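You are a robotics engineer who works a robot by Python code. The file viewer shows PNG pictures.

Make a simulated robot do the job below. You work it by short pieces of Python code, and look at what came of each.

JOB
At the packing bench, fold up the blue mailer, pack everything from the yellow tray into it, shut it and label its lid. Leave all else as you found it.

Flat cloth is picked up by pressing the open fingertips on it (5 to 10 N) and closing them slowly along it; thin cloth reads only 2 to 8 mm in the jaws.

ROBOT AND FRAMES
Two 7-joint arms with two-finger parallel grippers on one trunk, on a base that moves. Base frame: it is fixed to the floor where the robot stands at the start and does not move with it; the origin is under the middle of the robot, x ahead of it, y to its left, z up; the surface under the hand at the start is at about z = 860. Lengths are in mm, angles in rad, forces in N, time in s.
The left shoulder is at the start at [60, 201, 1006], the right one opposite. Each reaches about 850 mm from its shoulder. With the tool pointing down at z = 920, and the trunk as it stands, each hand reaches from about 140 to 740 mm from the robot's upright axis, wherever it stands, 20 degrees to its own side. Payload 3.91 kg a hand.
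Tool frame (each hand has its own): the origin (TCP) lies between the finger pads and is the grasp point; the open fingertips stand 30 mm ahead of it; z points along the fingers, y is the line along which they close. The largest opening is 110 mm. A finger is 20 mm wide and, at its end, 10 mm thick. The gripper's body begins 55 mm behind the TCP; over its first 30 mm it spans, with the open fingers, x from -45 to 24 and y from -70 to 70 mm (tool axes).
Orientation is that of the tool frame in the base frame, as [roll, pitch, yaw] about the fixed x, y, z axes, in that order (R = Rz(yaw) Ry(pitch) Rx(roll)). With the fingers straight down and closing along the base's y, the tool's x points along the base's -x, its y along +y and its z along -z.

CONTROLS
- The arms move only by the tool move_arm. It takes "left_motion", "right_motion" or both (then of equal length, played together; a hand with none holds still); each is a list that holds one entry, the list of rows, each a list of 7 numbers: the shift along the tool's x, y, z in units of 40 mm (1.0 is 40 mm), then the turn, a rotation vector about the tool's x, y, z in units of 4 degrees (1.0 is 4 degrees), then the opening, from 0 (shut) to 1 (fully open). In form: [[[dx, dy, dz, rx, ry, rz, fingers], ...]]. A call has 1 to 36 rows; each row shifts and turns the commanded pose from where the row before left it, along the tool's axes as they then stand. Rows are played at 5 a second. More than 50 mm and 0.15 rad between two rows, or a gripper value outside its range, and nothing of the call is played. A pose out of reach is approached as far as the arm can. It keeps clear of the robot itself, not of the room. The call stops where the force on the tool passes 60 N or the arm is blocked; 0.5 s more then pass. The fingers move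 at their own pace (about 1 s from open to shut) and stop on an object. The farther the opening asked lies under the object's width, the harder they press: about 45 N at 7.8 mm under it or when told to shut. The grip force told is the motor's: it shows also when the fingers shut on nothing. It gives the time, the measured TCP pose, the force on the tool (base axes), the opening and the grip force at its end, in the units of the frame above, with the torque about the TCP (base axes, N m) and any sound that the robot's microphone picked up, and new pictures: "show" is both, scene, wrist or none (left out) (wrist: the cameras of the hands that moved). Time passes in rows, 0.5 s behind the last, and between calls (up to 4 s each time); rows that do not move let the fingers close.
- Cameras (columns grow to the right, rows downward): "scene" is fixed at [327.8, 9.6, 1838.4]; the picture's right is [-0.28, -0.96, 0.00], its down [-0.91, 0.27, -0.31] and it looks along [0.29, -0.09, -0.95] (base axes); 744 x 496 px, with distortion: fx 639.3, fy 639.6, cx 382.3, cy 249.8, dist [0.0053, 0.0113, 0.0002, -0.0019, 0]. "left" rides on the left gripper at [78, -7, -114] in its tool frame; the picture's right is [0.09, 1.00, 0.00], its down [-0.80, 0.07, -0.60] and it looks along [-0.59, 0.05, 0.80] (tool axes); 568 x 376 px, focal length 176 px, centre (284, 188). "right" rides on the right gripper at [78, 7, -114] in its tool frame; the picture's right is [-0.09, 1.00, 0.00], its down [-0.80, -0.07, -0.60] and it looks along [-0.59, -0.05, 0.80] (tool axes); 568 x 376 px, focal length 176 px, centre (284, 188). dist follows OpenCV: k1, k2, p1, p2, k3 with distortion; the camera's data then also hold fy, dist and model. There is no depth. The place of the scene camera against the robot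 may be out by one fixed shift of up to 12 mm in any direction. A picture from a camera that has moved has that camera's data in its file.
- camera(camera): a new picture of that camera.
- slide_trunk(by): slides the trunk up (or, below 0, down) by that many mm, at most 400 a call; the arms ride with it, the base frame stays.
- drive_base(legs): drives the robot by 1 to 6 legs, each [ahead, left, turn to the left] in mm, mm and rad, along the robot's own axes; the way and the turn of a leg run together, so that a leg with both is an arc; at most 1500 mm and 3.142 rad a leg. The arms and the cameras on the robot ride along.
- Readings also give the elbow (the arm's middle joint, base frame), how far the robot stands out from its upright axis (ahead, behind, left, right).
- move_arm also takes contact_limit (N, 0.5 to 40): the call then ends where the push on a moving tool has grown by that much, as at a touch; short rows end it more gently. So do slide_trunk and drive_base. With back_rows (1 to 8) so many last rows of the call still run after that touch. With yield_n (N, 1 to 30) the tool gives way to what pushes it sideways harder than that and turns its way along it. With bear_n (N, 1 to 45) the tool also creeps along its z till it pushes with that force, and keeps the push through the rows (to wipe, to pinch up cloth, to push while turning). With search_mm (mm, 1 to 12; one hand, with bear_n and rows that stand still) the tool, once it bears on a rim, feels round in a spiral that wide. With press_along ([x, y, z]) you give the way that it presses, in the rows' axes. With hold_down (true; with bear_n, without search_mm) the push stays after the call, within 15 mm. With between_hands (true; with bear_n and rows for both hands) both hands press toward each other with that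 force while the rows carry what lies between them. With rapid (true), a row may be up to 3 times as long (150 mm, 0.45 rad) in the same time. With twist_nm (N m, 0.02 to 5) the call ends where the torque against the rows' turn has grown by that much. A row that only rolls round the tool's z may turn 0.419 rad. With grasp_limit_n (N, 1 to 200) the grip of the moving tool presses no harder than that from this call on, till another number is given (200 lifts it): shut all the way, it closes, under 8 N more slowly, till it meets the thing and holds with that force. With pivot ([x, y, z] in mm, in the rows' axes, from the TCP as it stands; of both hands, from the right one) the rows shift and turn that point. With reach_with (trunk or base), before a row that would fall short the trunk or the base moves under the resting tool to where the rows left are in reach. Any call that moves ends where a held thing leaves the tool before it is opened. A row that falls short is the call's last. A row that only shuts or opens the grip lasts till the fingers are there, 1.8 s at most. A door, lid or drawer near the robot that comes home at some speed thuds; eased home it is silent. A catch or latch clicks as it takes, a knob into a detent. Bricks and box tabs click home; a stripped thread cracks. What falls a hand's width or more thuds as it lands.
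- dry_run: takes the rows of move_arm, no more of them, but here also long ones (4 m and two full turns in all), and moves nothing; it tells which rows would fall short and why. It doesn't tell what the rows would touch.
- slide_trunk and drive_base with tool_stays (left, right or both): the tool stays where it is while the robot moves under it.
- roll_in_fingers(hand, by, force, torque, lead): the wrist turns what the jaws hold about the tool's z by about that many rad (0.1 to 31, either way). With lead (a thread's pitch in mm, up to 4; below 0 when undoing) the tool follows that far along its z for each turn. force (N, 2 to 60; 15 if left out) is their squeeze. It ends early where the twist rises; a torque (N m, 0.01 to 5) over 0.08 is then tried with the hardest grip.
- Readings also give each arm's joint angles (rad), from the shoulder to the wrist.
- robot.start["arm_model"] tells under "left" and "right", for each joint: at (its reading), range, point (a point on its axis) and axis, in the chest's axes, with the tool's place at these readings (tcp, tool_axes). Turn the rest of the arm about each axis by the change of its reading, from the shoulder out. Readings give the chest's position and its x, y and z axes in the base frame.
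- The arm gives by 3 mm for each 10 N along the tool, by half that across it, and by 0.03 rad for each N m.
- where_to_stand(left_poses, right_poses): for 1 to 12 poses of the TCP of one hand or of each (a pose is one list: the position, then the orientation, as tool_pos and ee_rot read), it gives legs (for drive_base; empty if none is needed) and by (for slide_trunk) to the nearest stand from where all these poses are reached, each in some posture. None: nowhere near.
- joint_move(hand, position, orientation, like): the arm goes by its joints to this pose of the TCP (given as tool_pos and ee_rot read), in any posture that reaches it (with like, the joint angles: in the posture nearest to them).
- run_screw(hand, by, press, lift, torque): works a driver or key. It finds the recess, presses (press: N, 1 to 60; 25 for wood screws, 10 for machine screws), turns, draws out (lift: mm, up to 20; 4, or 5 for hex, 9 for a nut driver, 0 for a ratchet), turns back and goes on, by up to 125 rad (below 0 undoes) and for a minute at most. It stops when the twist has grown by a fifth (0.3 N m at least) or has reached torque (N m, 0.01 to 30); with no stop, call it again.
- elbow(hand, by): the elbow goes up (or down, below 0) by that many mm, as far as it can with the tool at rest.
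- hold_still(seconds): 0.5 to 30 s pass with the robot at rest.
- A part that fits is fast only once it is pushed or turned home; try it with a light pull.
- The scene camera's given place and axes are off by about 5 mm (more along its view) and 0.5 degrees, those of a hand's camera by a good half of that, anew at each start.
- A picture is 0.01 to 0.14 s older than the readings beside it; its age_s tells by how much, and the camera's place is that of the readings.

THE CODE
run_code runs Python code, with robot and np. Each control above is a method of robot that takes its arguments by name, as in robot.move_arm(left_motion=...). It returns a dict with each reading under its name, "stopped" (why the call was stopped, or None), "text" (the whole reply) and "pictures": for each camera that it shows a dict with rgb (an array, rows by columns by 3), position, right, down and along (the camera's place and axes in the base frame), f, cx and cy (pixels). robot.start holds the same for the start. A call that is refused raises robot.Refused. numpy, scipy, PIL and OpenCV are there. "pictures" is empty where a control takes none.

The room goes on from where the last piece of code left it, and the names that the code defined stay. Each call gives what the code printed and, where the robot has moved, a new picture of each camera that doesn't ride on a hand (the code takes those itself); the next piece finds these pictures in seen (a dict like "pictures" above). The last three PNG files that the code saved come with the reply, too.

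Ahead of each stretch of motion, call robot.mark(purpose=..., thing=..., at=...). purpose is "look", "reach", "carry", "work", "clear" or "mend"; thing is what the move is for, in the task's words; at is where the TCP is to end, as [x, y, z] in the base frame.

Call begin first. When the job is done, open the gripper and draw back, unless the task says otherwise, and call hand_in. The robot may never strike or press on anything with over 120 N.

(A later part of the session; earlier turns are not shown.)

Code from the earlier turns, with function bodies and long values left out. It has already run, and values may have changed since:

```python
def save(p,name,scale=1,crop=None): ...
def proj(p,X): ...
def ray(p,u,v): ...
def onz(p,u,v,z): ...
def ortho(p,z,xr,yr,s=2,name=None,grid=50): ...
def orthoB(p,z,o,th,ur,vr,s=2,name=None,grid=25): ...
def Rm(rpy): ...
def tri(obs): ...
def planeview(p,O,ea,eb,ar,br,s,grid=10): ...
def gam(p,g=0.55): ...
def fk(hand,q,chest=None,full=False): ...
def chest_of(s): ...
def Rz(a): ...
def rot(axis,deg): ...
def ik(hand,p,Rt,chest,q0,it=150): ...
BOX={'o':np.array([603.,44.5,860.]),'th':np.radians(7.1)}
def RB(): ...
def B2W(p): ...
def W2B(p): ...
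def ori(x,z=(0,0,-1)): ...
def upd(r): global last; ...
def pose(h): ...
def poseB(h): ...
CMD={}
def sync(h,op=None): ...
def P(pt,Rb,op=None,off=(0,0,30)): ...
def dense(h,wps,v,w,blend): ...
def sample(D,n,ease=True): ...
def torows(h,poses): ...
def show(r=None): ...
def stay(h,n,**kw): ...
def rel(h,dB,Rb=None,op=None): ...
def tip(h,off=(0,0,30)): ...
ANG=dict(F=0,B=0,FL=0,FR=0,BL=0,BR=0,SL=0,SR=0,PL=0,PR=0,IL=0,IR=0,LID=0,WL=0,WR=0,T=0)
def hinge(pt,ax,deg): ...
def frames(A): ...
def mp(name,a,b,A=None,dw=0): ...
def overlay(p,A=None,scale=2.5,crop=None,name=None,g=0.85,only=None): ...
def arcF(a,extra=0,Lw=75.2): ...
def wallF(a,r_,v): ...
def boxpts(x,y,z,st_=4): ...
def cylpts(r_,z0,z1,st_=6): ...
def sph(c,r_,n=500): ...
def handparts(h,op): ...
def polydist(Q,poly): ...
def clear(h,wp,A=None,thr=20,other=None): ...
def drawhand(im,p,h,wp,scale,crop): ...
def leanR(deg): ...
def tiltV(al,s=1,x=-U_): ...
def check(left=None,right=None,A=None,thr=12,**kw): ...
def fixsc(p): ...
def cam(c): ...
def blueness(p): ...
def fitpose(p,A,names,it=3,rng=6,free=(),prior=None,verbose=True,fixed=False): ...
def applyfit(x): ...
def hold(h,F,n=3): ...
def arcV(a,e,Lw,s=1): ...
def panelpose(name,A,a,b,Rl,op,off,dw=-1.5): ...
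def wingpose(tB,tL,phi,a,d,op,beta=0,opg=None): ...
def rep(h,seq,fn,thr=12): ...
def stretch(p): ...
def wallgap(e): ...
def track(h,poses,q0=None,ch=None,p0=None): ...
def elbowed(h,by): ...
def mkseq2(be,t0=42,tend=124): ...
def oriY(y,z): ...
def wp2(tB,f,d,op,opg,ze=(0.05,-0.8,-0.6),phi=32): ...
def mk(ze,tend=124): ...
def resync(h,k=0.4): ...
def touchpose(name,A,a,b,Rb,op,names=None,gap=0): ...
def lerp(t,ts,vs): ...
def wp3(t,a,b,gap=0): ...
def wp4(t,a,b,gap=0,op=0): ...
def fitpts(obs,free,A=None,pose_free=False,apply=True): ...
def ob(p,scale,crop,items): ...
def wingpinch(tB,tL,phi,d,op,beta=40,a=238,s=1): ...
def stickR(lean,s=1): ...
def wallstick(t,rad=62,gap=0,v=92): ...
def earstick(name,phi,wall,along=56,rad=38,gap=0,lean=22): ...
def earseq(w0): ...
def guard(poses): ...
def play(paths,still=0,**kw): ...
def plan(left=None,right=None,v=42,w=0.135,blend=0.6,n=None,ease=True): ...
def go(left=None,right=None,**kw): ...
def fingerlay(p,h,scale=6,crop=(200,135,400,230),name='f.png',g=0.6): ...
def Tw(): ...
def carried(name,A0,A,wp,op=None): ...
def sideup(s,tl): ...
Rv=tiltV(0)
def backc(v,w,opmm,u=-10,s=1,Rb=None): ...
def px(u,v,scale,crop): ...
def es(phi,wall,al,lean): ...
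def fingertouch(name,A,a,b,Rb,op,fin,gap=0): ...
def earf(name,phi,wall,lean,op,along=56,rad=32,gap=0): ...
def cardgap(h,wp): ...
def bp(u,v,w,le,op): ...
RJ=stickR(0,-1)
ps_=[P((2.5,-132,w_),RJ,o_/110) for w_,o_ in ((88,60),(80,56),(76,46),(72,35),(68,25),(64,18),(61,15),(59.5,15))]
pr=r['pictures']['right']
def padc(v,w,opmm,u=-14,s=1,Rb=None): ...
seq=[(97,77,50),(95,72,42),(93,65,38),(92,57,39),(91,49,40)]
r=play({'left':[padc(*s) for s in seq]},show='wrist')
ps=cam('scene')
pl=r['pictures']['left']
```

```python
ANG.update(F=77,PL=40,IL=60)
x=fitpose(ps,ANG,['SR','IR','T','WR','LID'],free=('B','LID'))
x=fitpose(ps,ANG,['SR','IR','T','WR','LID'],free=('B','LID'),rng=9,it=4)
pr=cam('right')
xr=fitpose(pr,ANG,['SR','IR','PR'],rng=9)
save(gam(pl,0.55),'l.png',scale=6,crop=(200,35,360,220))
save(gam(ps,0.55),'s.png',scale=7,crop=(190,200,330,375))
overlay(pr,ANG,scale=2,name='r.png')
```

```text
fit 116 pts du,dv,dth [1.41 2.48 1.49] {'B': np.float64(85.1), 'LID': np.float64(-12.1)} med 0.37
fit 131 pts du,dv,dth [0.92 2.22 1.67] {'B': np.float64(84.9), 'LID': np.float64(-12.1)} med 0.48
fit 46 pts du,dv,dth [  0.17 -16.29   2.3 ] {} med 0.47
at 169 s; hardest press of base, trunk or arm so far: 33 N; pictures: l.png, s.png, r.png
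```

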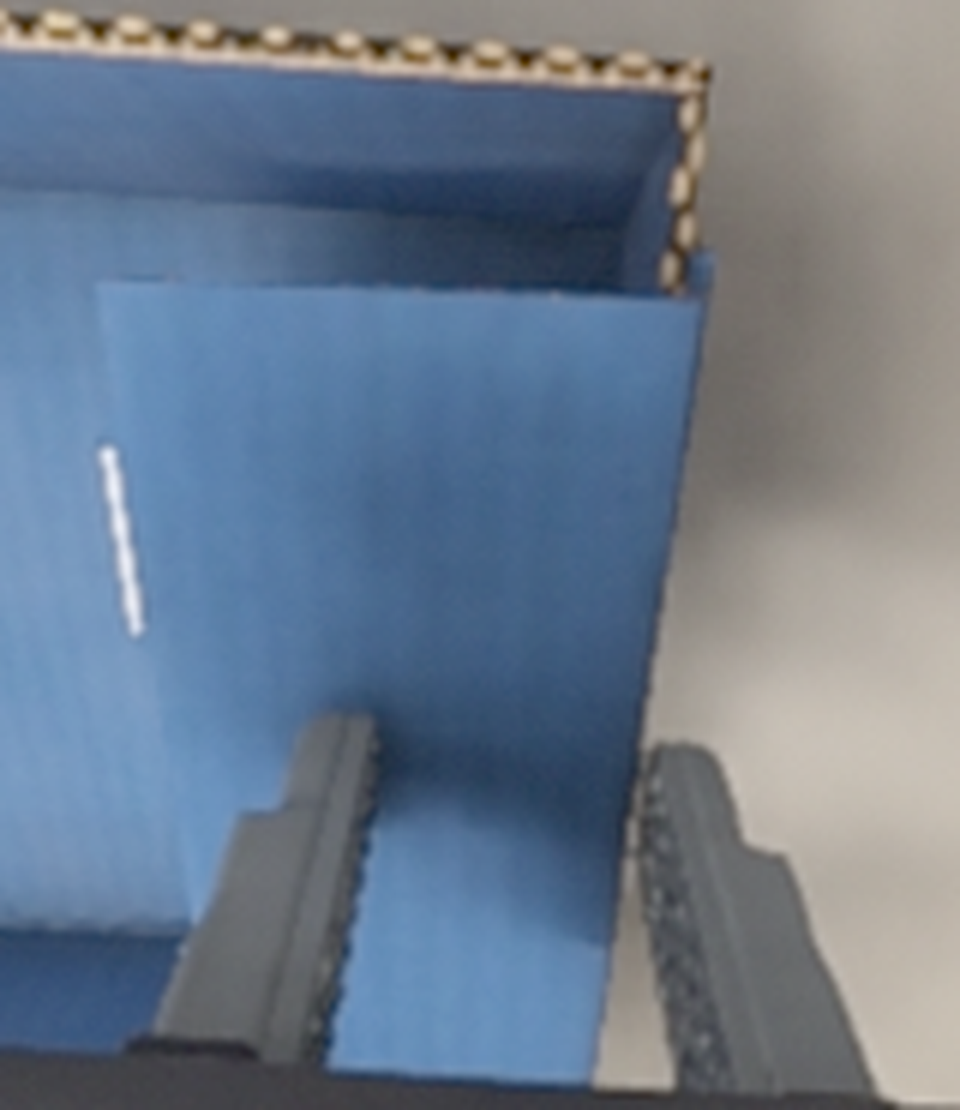

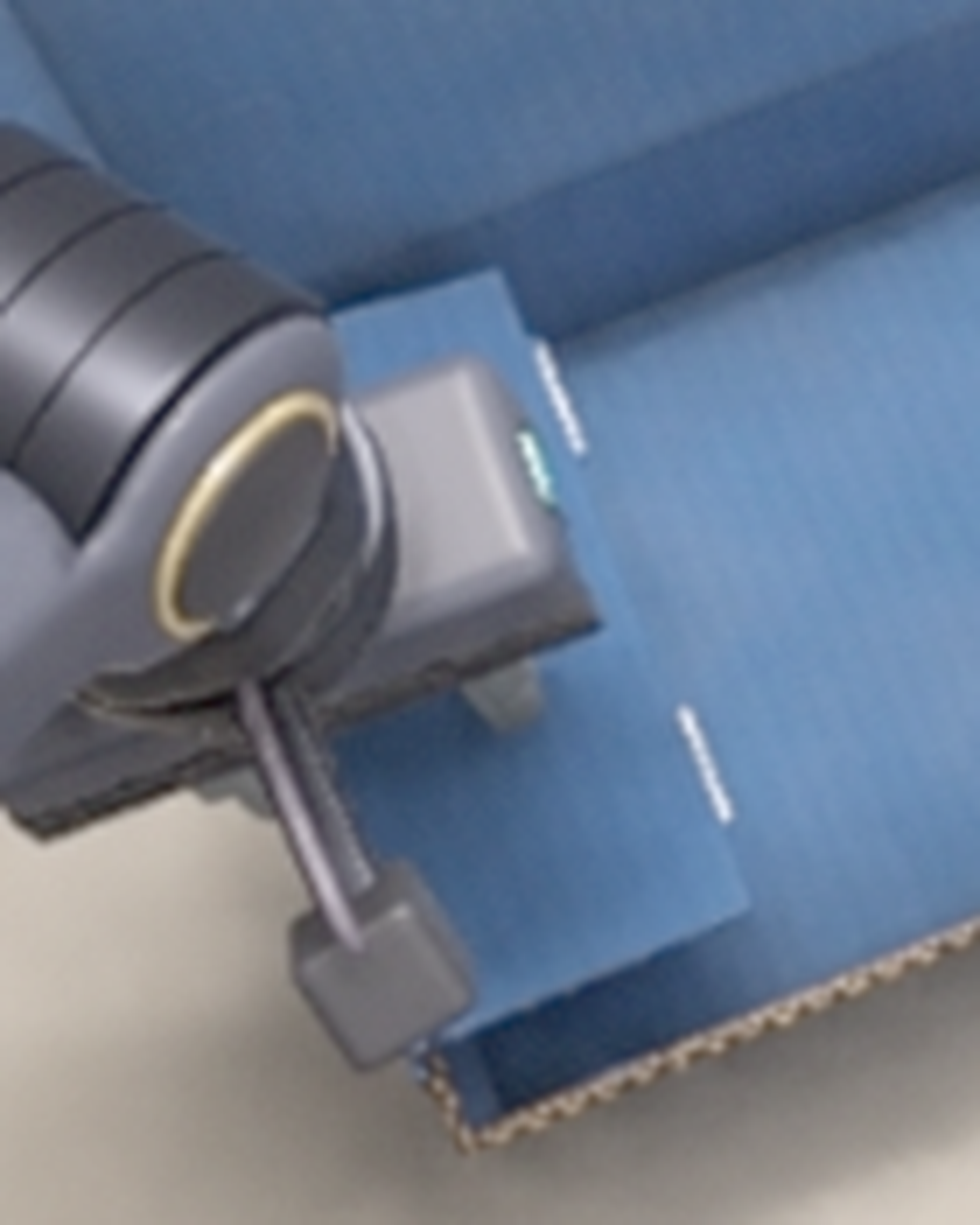

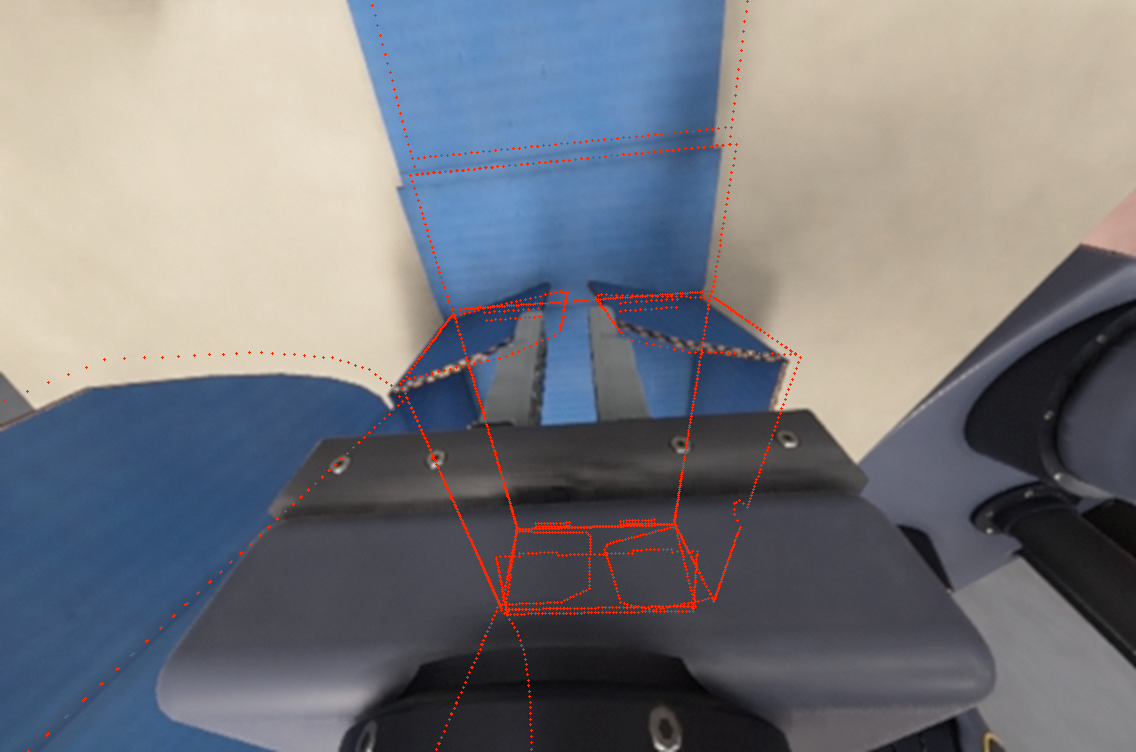

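```python
applyfit(x)
obs=ob(pr,2,(0,0),[('SR',82,-201,396,186),('SR',-82,-201,722,146),('SR',-82,-125.5,703,291),('FR',-153.5,-123,785,358),('FR',-89,-199.5,590,281),('BR',89,-199.5,548,283),('BR',153.5,-123,390,392)])
o_=BOX['o'].copy(); th_=BOX['th']
fitpts(obs,['F','B','FR','BR'],A=dict(ANG,B=85),pose_free=True,apply=False)
ANG.update(B=85,LID=-12.1,F=78)
overlay(pr,ANG,scale=4,crop=(180,100,420,220),name='r.png')
overlay(pl,ANG,scale=2,name='l.png')
show()
for th in (78,85,90):
    A=dict(ANG,F=th,B=th); print(th,[mp('BR',a,b,A).round(1) for a,b in ((150,-175),(138,-199.5))],[mp('FR',-a,b,A).round(1) for a,b in ((150,-175),(138,-199.5))])
```

```text
[ 1.06  0.58 -0.11] {'F': 76.3, 'B': 84.2, 'FR': 69.9, 'BR': 71.6} [1.9 0.9 0.7 1.6 0.3 0.5 1.5]
left tip [ -9.9 109.   76.5] z [-0.001 -0.02  -1.   ] x [-1.    0.04  0.  ] F [-0.5  6.2  9.2] M [0.07 0.04 0.05] w 39.9 g 0.1 err [0. 0. 0.] q [-0.42  0.41  0.05  1.83 -0.36  1.08  0.93]
right tip [ 1.000e-01 -1.391e+02  6.360e+01] z [ 0.013 -0.015 -1.   ] x [-0.02 -1.    0.01] F [-3.2 -3.6  5.5] M [-0.09 -0.05  0.03] w 18.9 g 0.0 err [ 2.  -4.4  4.1] q [ 0.06  0.55  0.4   1.61 -0.6   1.19 -1.27]
78 [array([  45.3, -132. ,   79.4]), array([  19.2, -136.3,   72.7])] [array([ -45.4, -132.9,   79.4]), array([ -19.4, -137.6,   72.7])]
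85 [array([  36. , -132. ,   74.5]), array([  10.9, -136.3,   64.6])] [array([ -36.2, -132.9,   74.5]), array([ -11.2, -137.6,   64.6])]
90 [array([  29.8, -132. ,   70.3]), array([   5.7, -136.3,   58.3])] [array([ -30. , -132.9,   70.3]), array([  -5.9, -137.6,   58.3])]
at 169 s; hardest press of base, trunk or arm so far: 33 N; pictures: r.png, l.png
```

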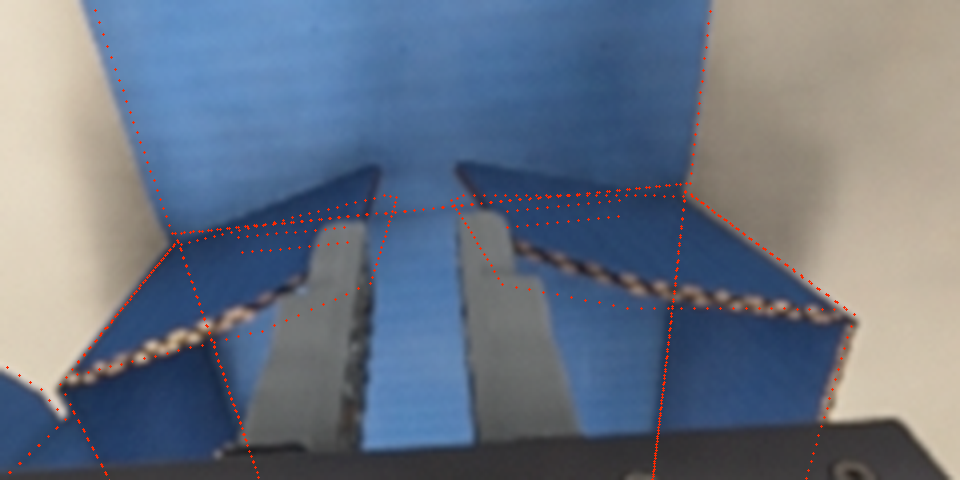

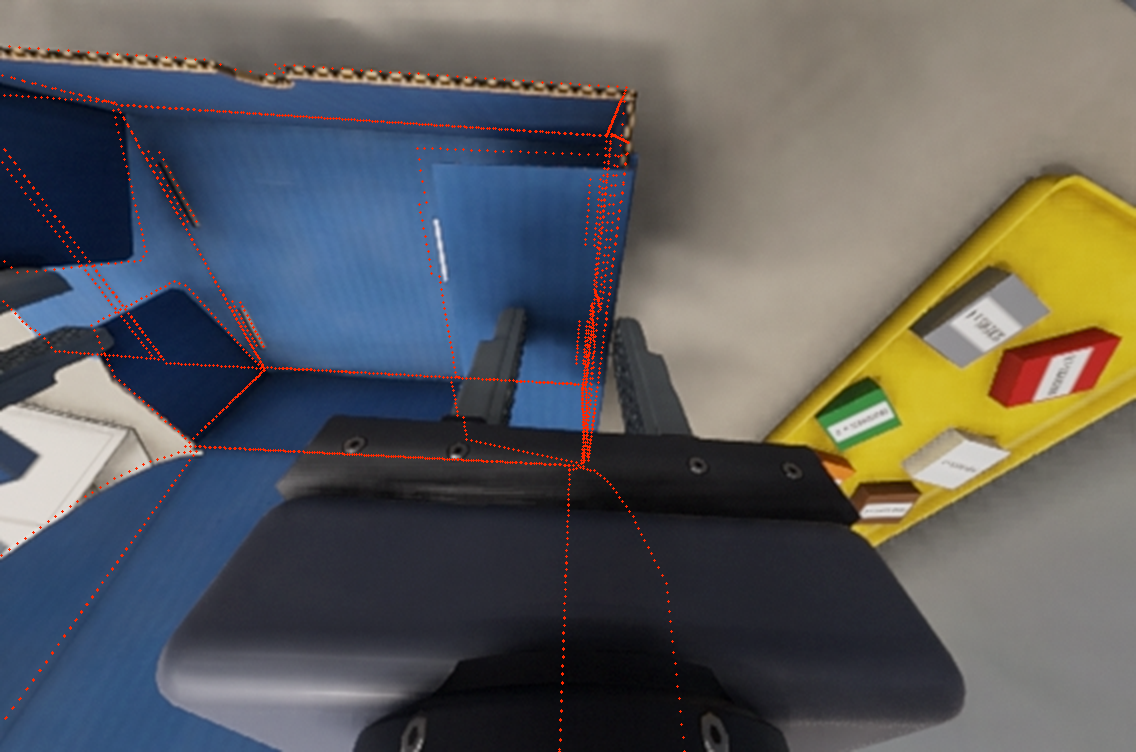

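```python
applyfit([1.0,0.5,-0.1]); resync('right',0.3)
robot.mark(purpose='mend',thing='blue mailer: take both right ears again',at=B2W((0,-133,118)).round().tolist())
ps_=[P((0,-137,w_),RJ,o_/110) for w_,o_ in ((76,22),(86,48))]+[P((0,-133,89),RJ,72/110),P((0,-132,87),RJ,78/110)]
r=play({'right':ps_},show='wrist')
pr=r['pictures']['right']
ANG.update(B=78,F=77,FR=78,BR=79)
overlay(pr,ANG,scale=4,crop=(160,90,440,220),name='r.png')
pl=cam('left'); overlay(pl,ANG,scale=2,name='l.png')
```

```text
left tip [-10.6 108.4  76.4] z [ 0.    -0.018 -1.   ] x [-1.    0.03 -0.  ] F [0.6 1.8 7.3] M [ 0.12 -0.03  0.06] w 36.8 g 4.3 err [ 0.5 -0.2 -0.1] q [-0.42  0.41  0.05  1.83 -0.36  1.08  0.93]
right tip [  -1.9 -132.9   86.8] z [-0.008  0.009 -1.   ] x [ 0.   -1.   -0.01] F [-0.1 -0.3 -0.9] M [ 0.    0.02 -0.01] w 78.3 g 0.1 err [-1.6 -1.2 -0.2] q [ 0.05  0.53  0.43  1.56 -0.56  1.27 -1.31]
t 170.8 stopped: None ["right joints allow a turn about the tool's z of: [5.585, -1.92]", 'hardest press of base, trunk or arm so far: 33 N', 'stops so far: 3, the hardest at 74 N']
at 171 s; hardest press of base, trunk or arm so far: 33 N; pictures: scene, r.png, l.png
```

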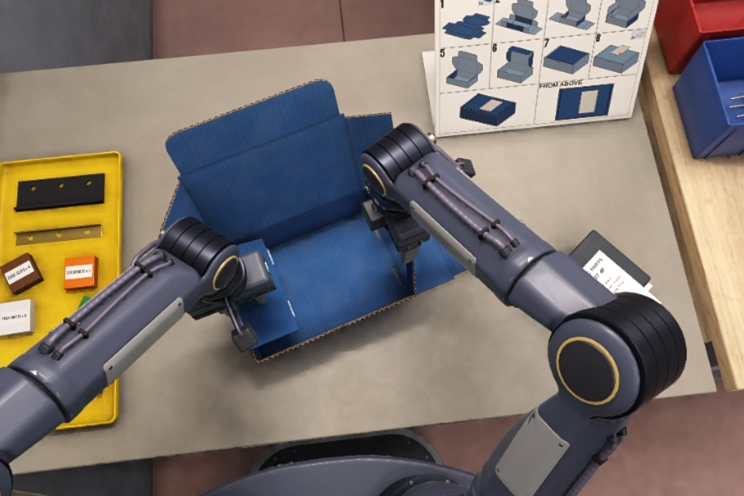

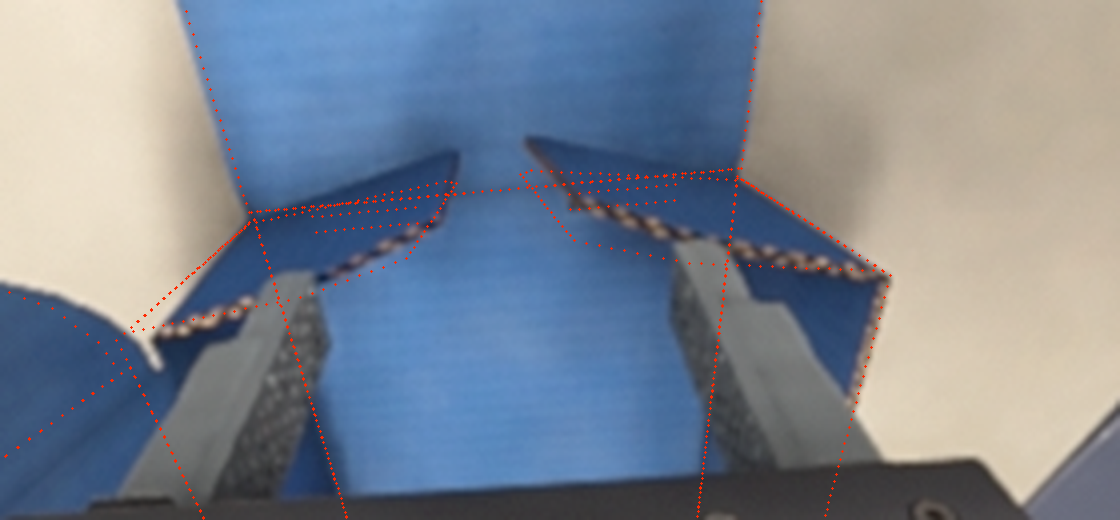

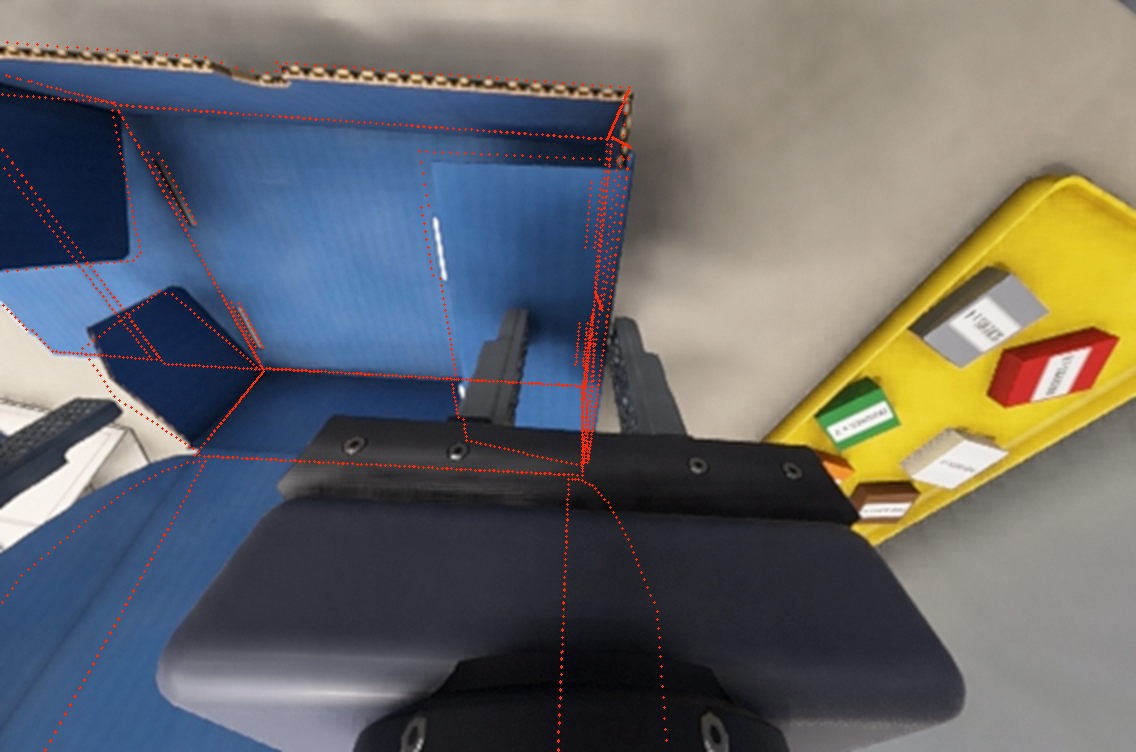

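```python
sync('right',78/110)
robot.mark(purpose='work',thing='blue mailer: hold both walls upright by the right ears',at=B2W((0,-138,97)).round().tolist())
ps_=[P((u_,-138,w_),RJ,o_/110) for u_,w_,o_ in ((-5.5,83,78),(-5.5,78,74),(-4.5,74.5,68),(-3,71.5,61),(-1.5,68.5,55),(-0.5,66,52),(0,65,52))]
r=play({'right':ps_},show='wrist')
pr=r['pictures']['right']; ps=cam('scene')
ANG.update(B=90,F=90,FR=72,BR=72)
overlay(pr,ANG,scale=4,crop=(160,90,440,220),name='r.png')
pl=cam('left'); overlay(pl,ANG,scale=2,name='l.png')
overlay(ps,ANG,scale=3,crop=(120,30,520,400),name='s.png')
```

```text
left tip [-10.7 109.   76.1] z [ 0.01  -0.015 -1.   ] x [-1.    0.03 -0.01] F [3.3 3.7 6. ] M [ 0.15 -0.08  0.01] w 37.4 g 2.5 err [ 0.2  0.4 -0.4] q [-0.43  0.41  0.05  1.83 -0.37  1.08  0.94]
right tip [  -0.3 -136.4   71.6] z [ 0.018 -0.    -1.   ] x [-0. -1.  0.] F [-5.3 -0.6 15.4] M [-0.01 -0.23  0.01] w 50.7 g 0.1 err [-0.9  1.6  6.6] q [ 0.06  0.54  0.41  1.6  -0.58  1.2  -1.31]
t 172.4 stopped: None ["right joints allow a turn about the tool's z of: [5.585, -1.92]", 'hardest press of base, trunk or arm so far: 33 N', 'stops so far: 3, the hardest at 74 N']
at 172 s; hardest press of base, trunk or arm so far: 33 N; pictures: scene, r.png, l.png, s.png
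```

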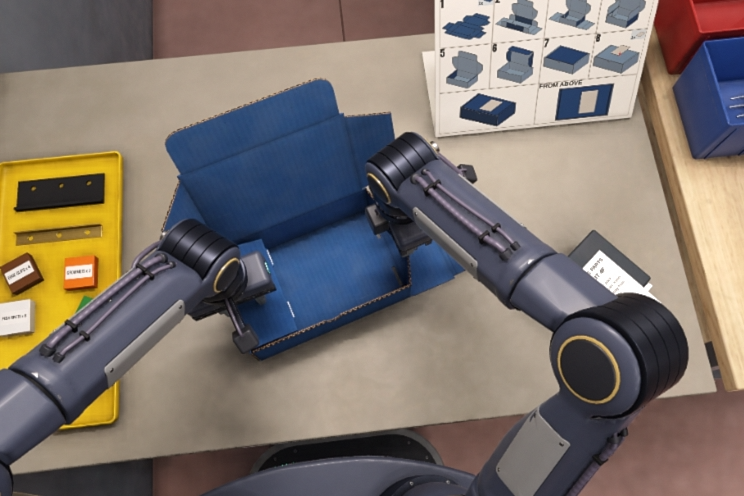

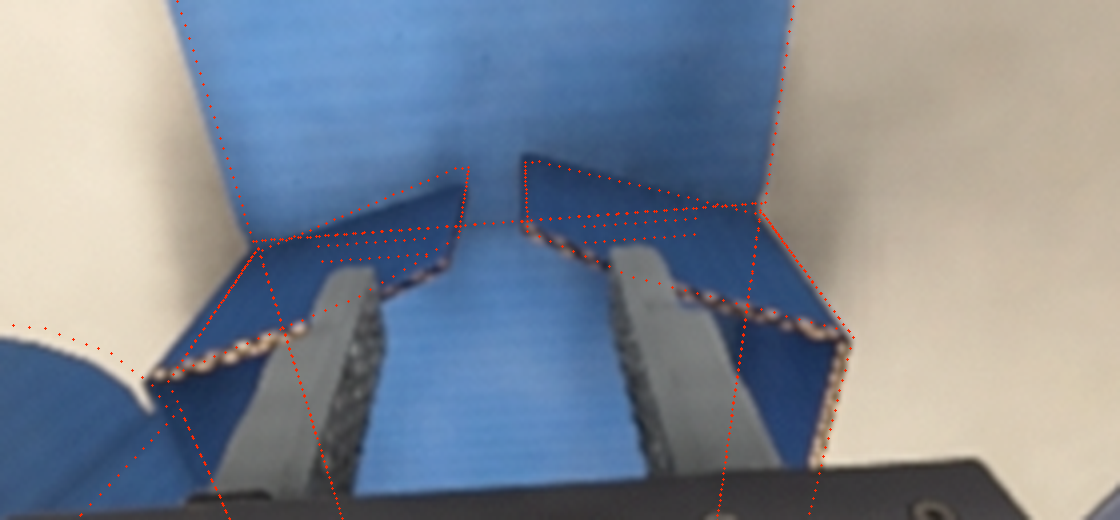

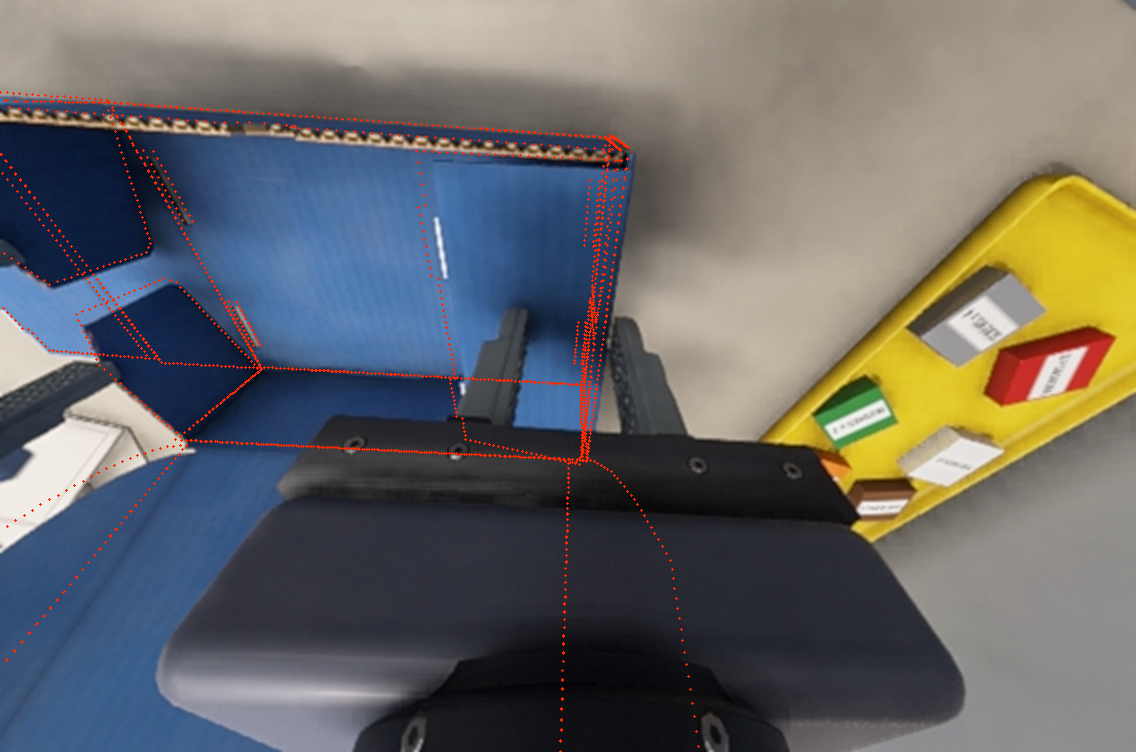

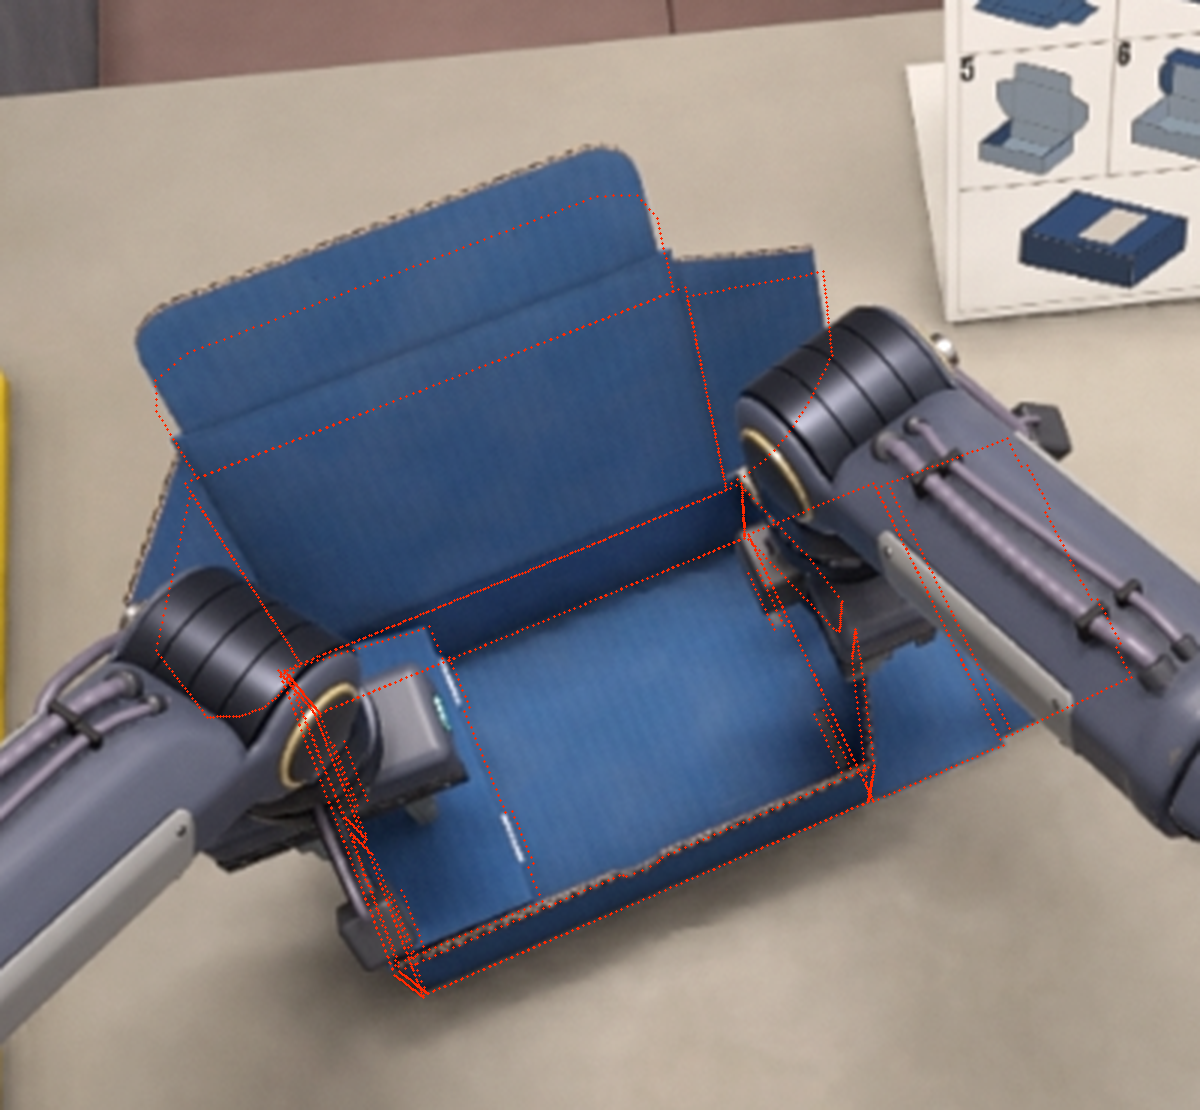

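```python
ANG.update(B=85)
resync('left',0.3); CMD['left'][2]=38/110
Rv=tiltV(0)
robot.mark(purpose='work',thing='blue mailer: roll left inner wall down',at=B2W((-11,109,84)).round().tolist())
seq=[(89.5,70,40),(88.5,64,41),(87.5,58,42),(87,53,42)]
r=play({'left':[padc(*s,u=-11) for s in seq]},show='wrist',contact_limit=16)
ps=cam('scene'); pl=r['pictures']['left']
ANG.update(PL=50,IL=75)
overlay(pl,ANG,scale=2,name='l.png')
save(gam(pl,0.55),'l2.png',scale=6,crop=(200,35,360,220))
overlay(ps,ANG,scale=3,crop=(120,30,520,400),name='s.png')
```

```text
left tip [ -9.5 109.8  54.1] z [-0.002 -0.007 -1.   ] x [-1.  0.  0.] F [-0.1 -0.1  2.1] M [-0.01 -0.02  0.  ] w 45.1 g 0.4 err [1.5 2.  1.1] q [-0.42  0.46  0.03  1.85 -0.38  1.02  0.97]
right tip [  -1.  -136.5   70.9] z [ 0.012 -0.006 -1.   ] x [ 0.   -1.    0.01] F [-5.8 -1.9 15.6] M [-0.01 -0.18 -0.01] w 50.7 g 0.0 err [-1.4  1.7  5.9] q [ 0.06  0.54  0.41  1.6  -0.59  1.21 -1.3 ]
t 173.9 stopped: None ["left joints allow a turn about the tool's z of: [4.538, -3.316]", 'hardest press of base, trunk or arm so far: 33 N', 'stops so far: 3, the hardest at 74 N']
at 174 s; hardest press of base, trunk or arm so far: 33 N; pictures: scene, l.png, l2.png, s.png
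```

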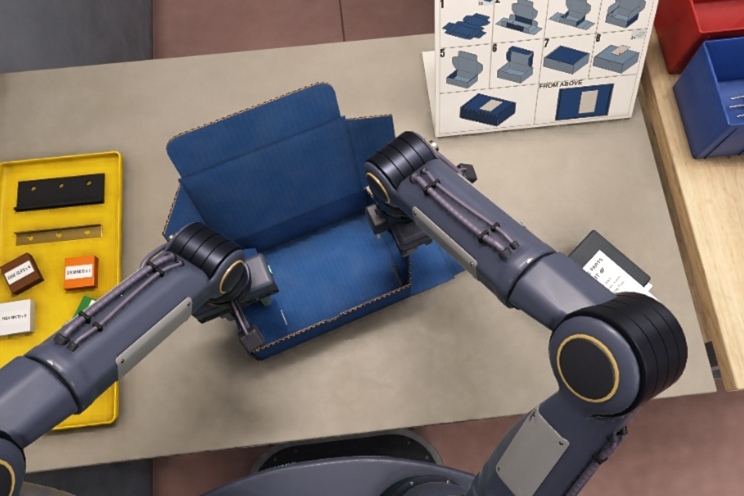

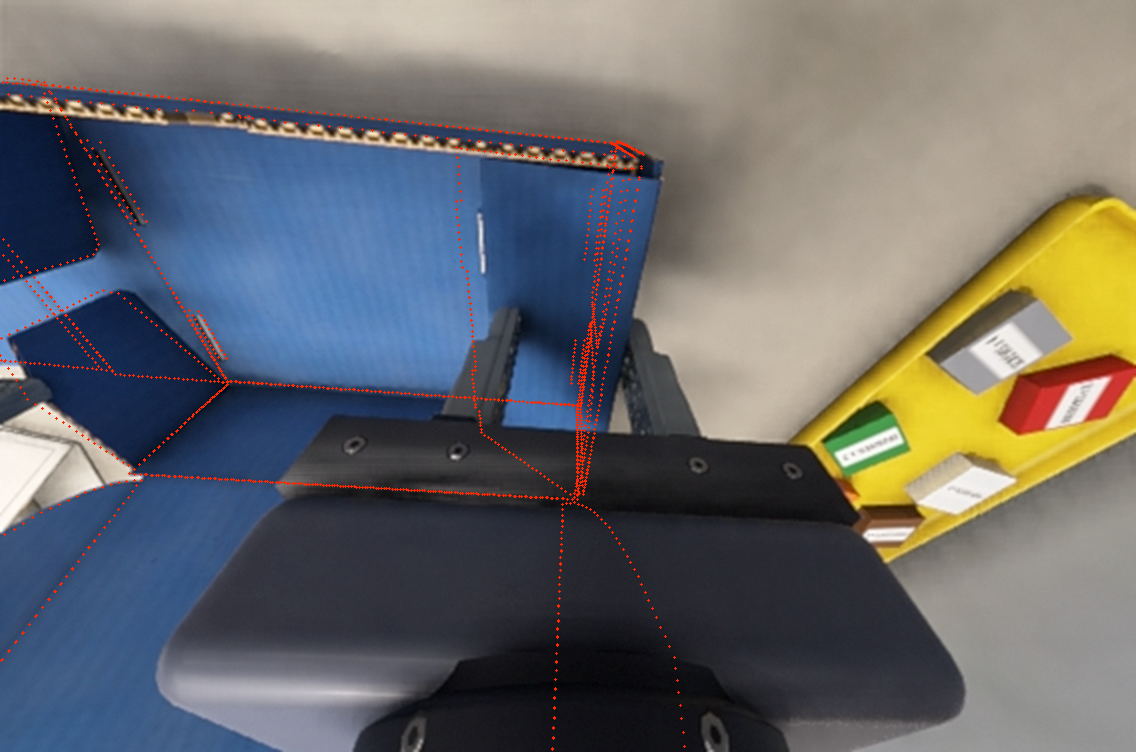

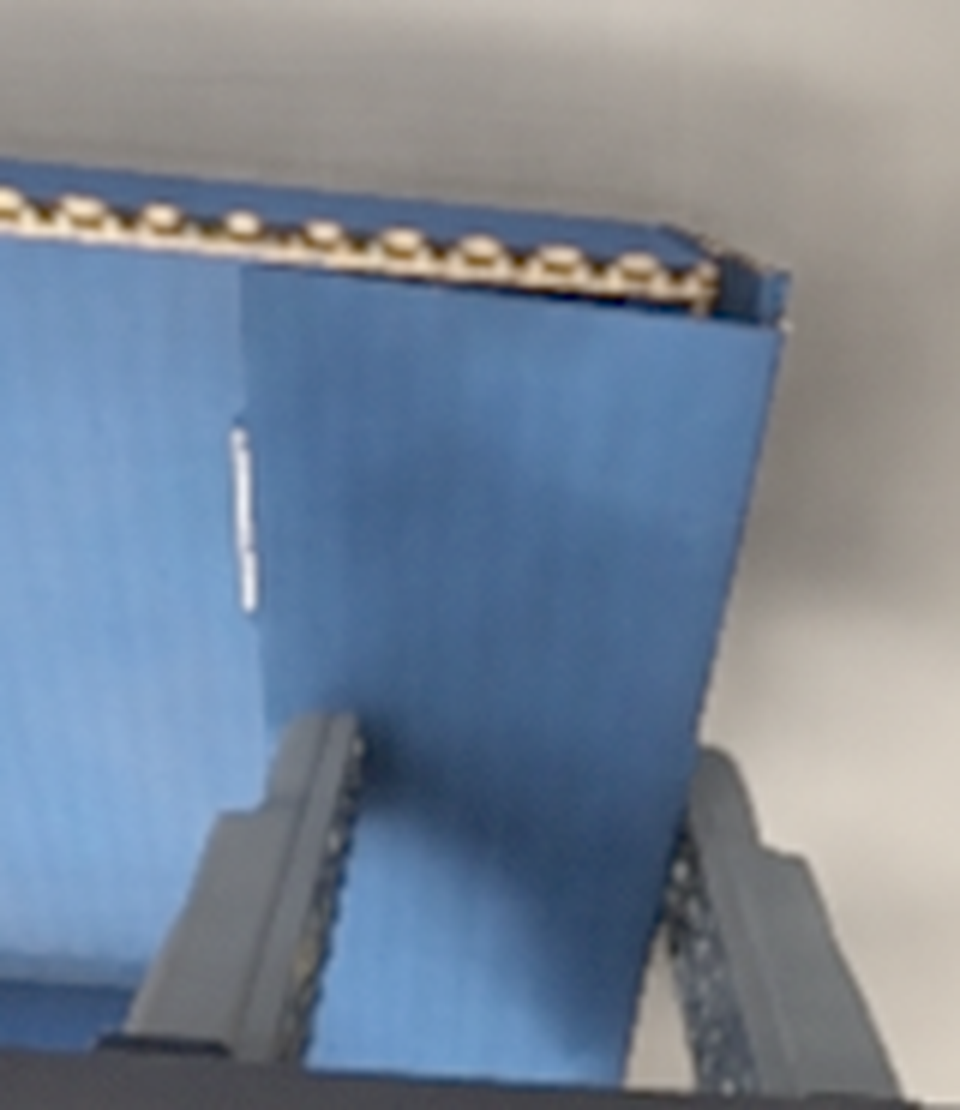

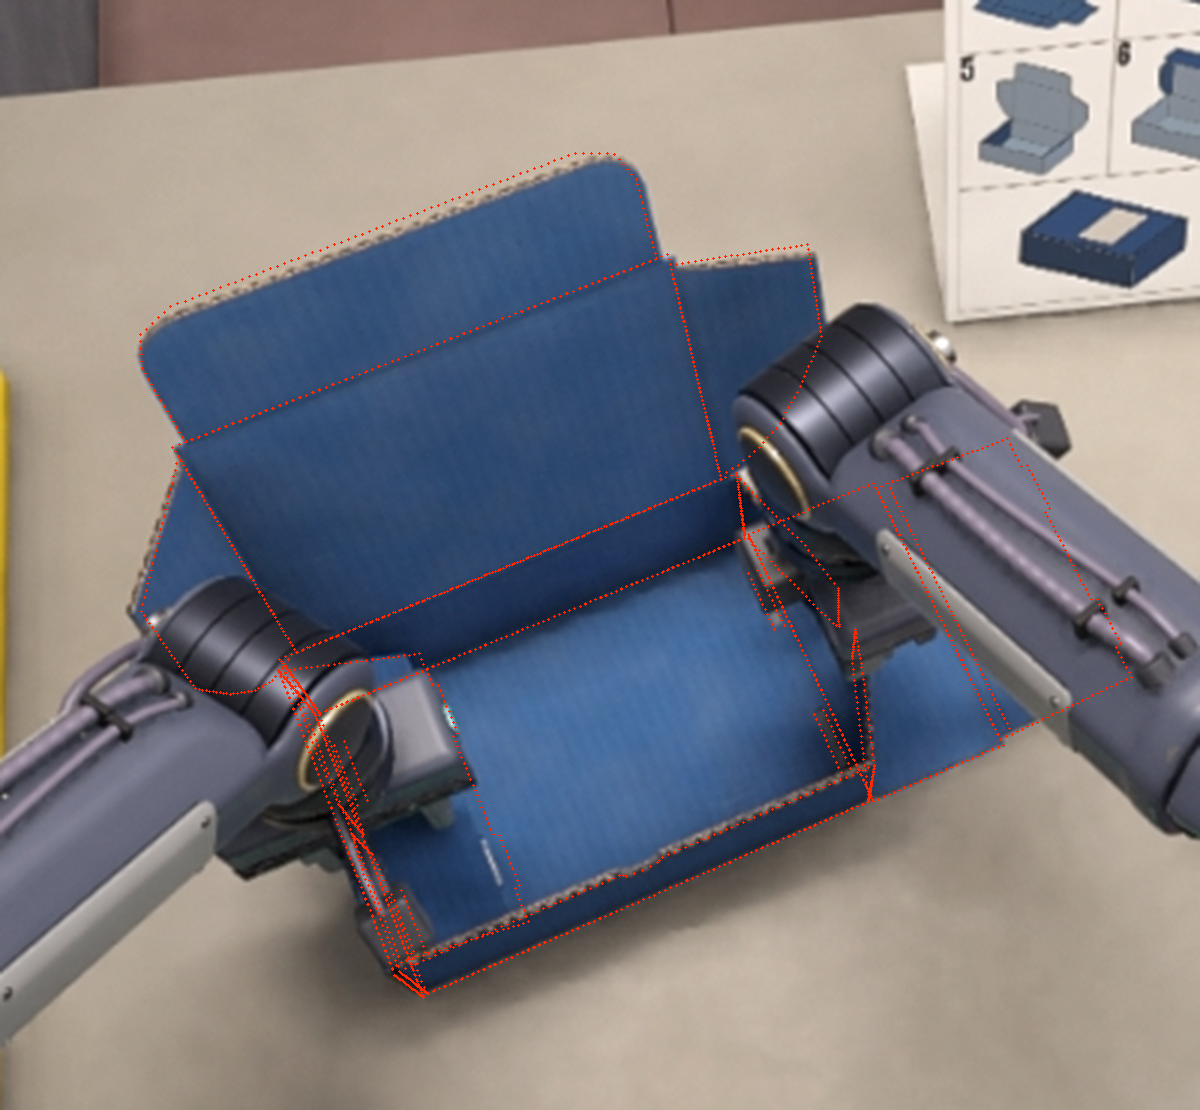

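```python
robot.mark(purpose='work',thing='blue mailer: press left inner wall against the ears',at=B2W((-11,120,57)).round().tolist())
seq=[(86,46,40),(88,38,37),(93,32,32),(100,28,25),(106,27,20),(111,27,16)]
r=play({'left':[padc(*s,u=-12) for s in seq]},show='wrist',contact_limit=22)
ps=cam('scene'); pl=r['pictures']['left']
ANG.update(PL=50,IL=120)
overlay(pl,ANG,scale=2,name='l.png')
save(gam(pl,0.55),'l2.png',scale=6,crop=(220,35,380,220))
```

```text
left tip [-10.1 117.3  28.8] z [-0.001 -0.006 -1.   ] x [-1.  0.  0.] F [ 0.4 -3.9  3.5] M [-0.08 -0.05  0.06] w 17.6 g 9.1 err [ 1.9 -1.6  1.8] q [-0.4   0.48  0.01  1.9  -0.4   0.94  0.98]
right tip [  -0.7 -136.8   70.7] z [ 0.014 -0.004 -1.   ] x [ 0. -1.  0.] F [-4.  -0.9 16.3] M [-0.05 -0.17 -0.03] w 51.1 g 0.1 err [-1.1  1.3  5.7] q [ 0.06  0.54  0.41  1.59 -0.59  1.21 -1.3 ]
t 175.9 stopped: None ["left joints allow a turn about the tool's z of: [4.538, -3.316]", 'hardest press of base, trunk or arm so far: 33 N', 'stops so far: 3, the hardest at 74 N']
at 176 s; hardest press of base, trunk or arm so far: 33 N; pictures: scene, l.png, l2.png
```

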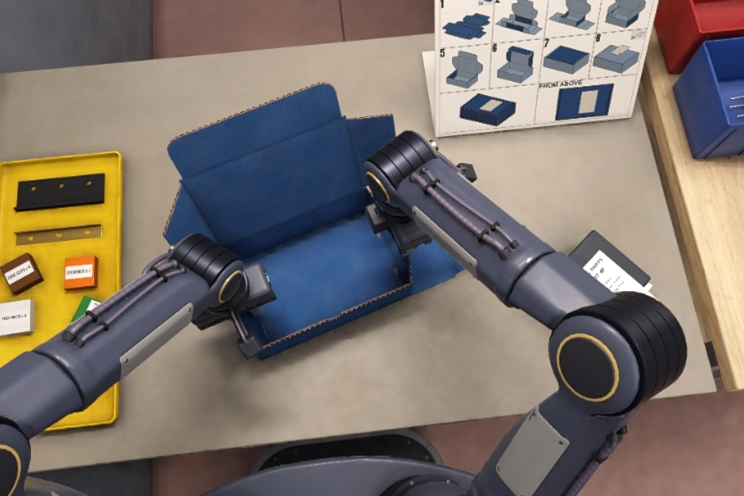

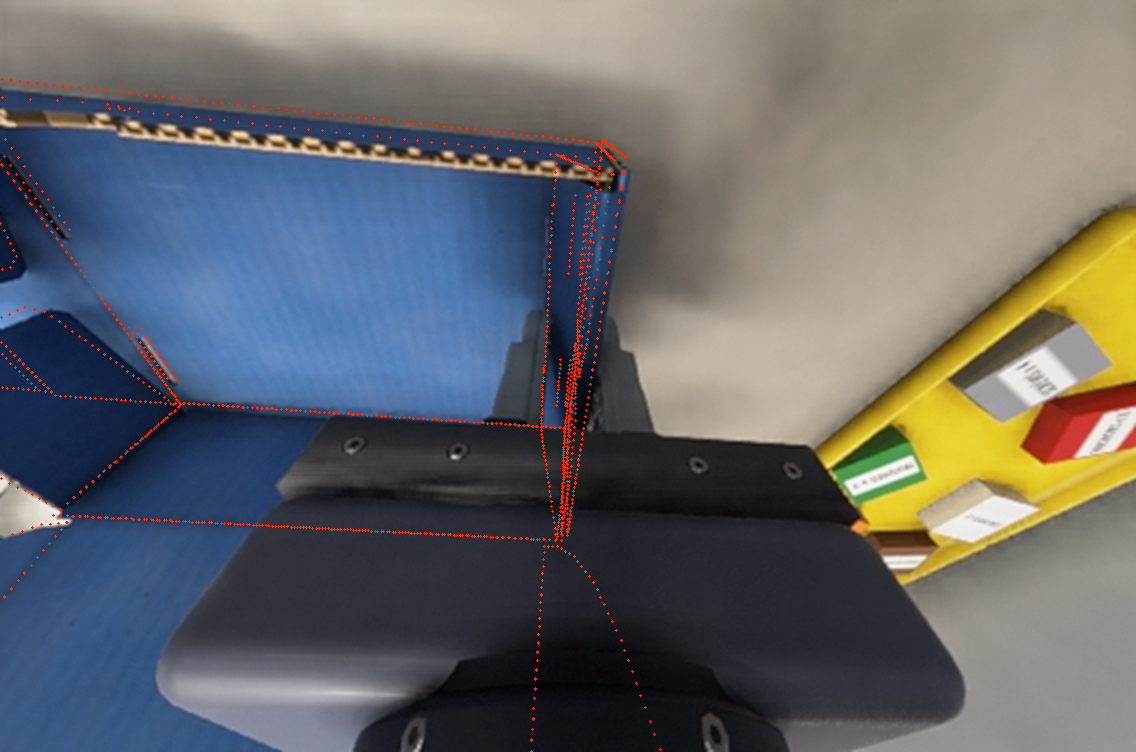

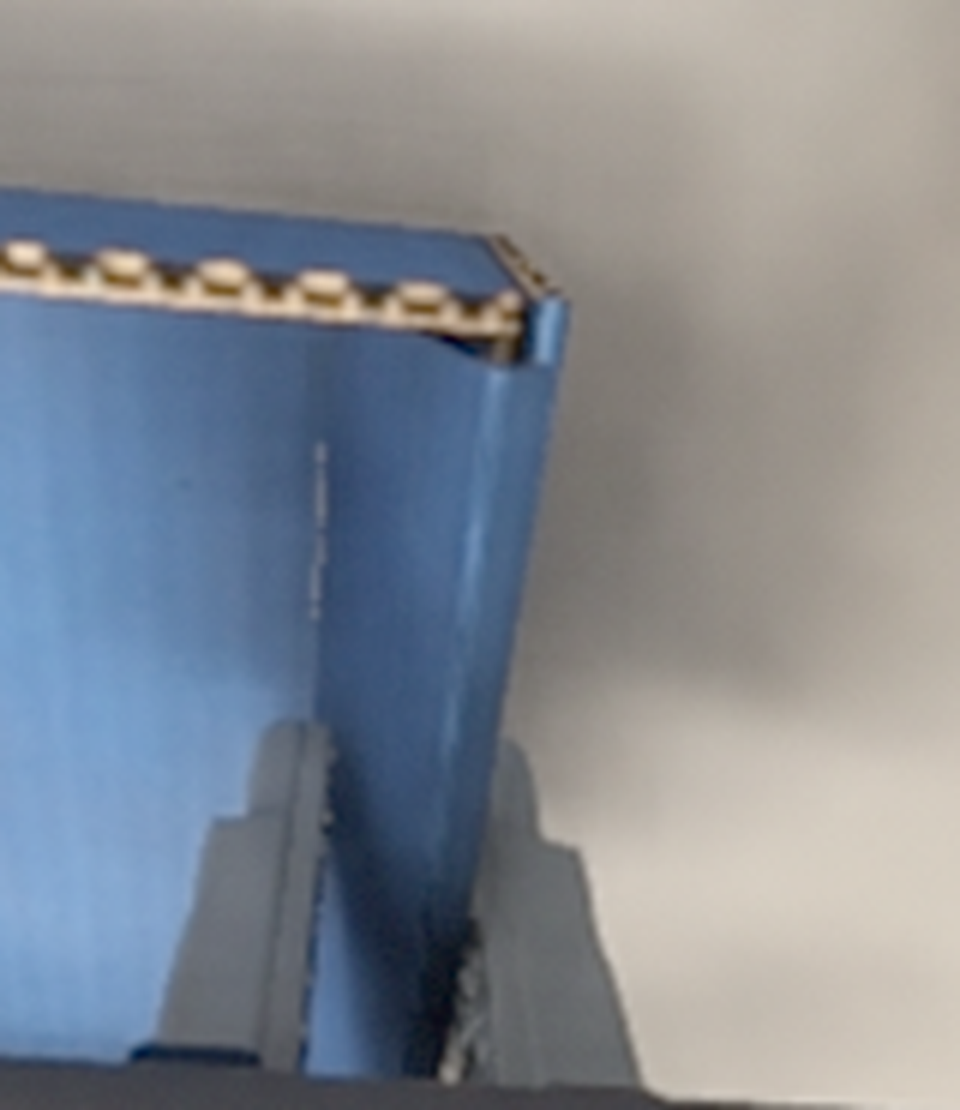

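```python
ps_=[P((-12,120.5,26.5),Rv,9/110),P((-12,122.5,26),Rv,4/110),P((-12,123,26),Rv,1/110)]
r=play({'left':ps_},still=2,show='wrist')
print(r['text'][-600:])
pl=r['pictures']['left']
ANG.update(PL=90,IL=90)
save(gam(pl,0.55),'l2.png',scale=6,crop=(220,35,380,220))
save(gam(cam('scene'),0.6),'s.png',scale=6,crop=(190,200,330,375))
```

```text
left tip [ -8.7 122.9  27.6] z [-0.003  0.001 -1.   ] x [-1.  0.  0.] F [ 0.2 -3.7  0.5] M [ 0.23 -0.02  0.21] w 8.0 g 43.8 err [ 3.4 -0.1  1.6] q [-0.39  0.48  0.01  1.91 -0.41  0.93  0.97]
right tip [  -0.6 -136.6   70.6] z [ 0.014 -0.004 -1.   ] x [ 0. -1.  0.] F [-3.2 -0.2 15.3] M [-0.02 -0.13  0.  ] w 50.9 g 0.0 err [-1.   1.5  5.6] q [ 0.06  0.54  0.41  1.59 -0.59  1.21 -1.3 ]
t 178.0 stopped: None ["left joints allow a turn about the tool's z of: [4.538, -3.316]", 'hardest press of base, trunk or arm so far: 33 N', 'stops so far: 3, the hardest at 74 N']
29]
right_moment: [0.0, -0.13, 0.0]
right_grip_width: 50.9
right_grasp_force: 0.0
right_joint angles: [0.058, 0.543, 0.412, 1.593, -0.59, 1.211, -1.302]
right_elbow: [359.4, -212.9, 1272.8]
left joints allow a turn about the tool's z of: [4.538, -3.316]
trunk travel left (down, up): [-450.0, 140.0]
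robot x, y, heading: [175.0, 133.0, -0.158]
stands out: [546.0, 287.0, 315.0, 387.0]
chest position: [176.4, 129.8, 1004.5]
chest axes: [[0.9868, -0.1617, -0.0008], [0.1617, 0.9868, 0.0005], [0.0007, -0.0006, 1.0]]
hardest press of base, trunk or arm so far: 33 N
stops so far: 3, the hardest at 74 N
at 178 s; hardest press of base, trunk or arm so far: 33 N; pictures: scene, l2.png, s.png
```

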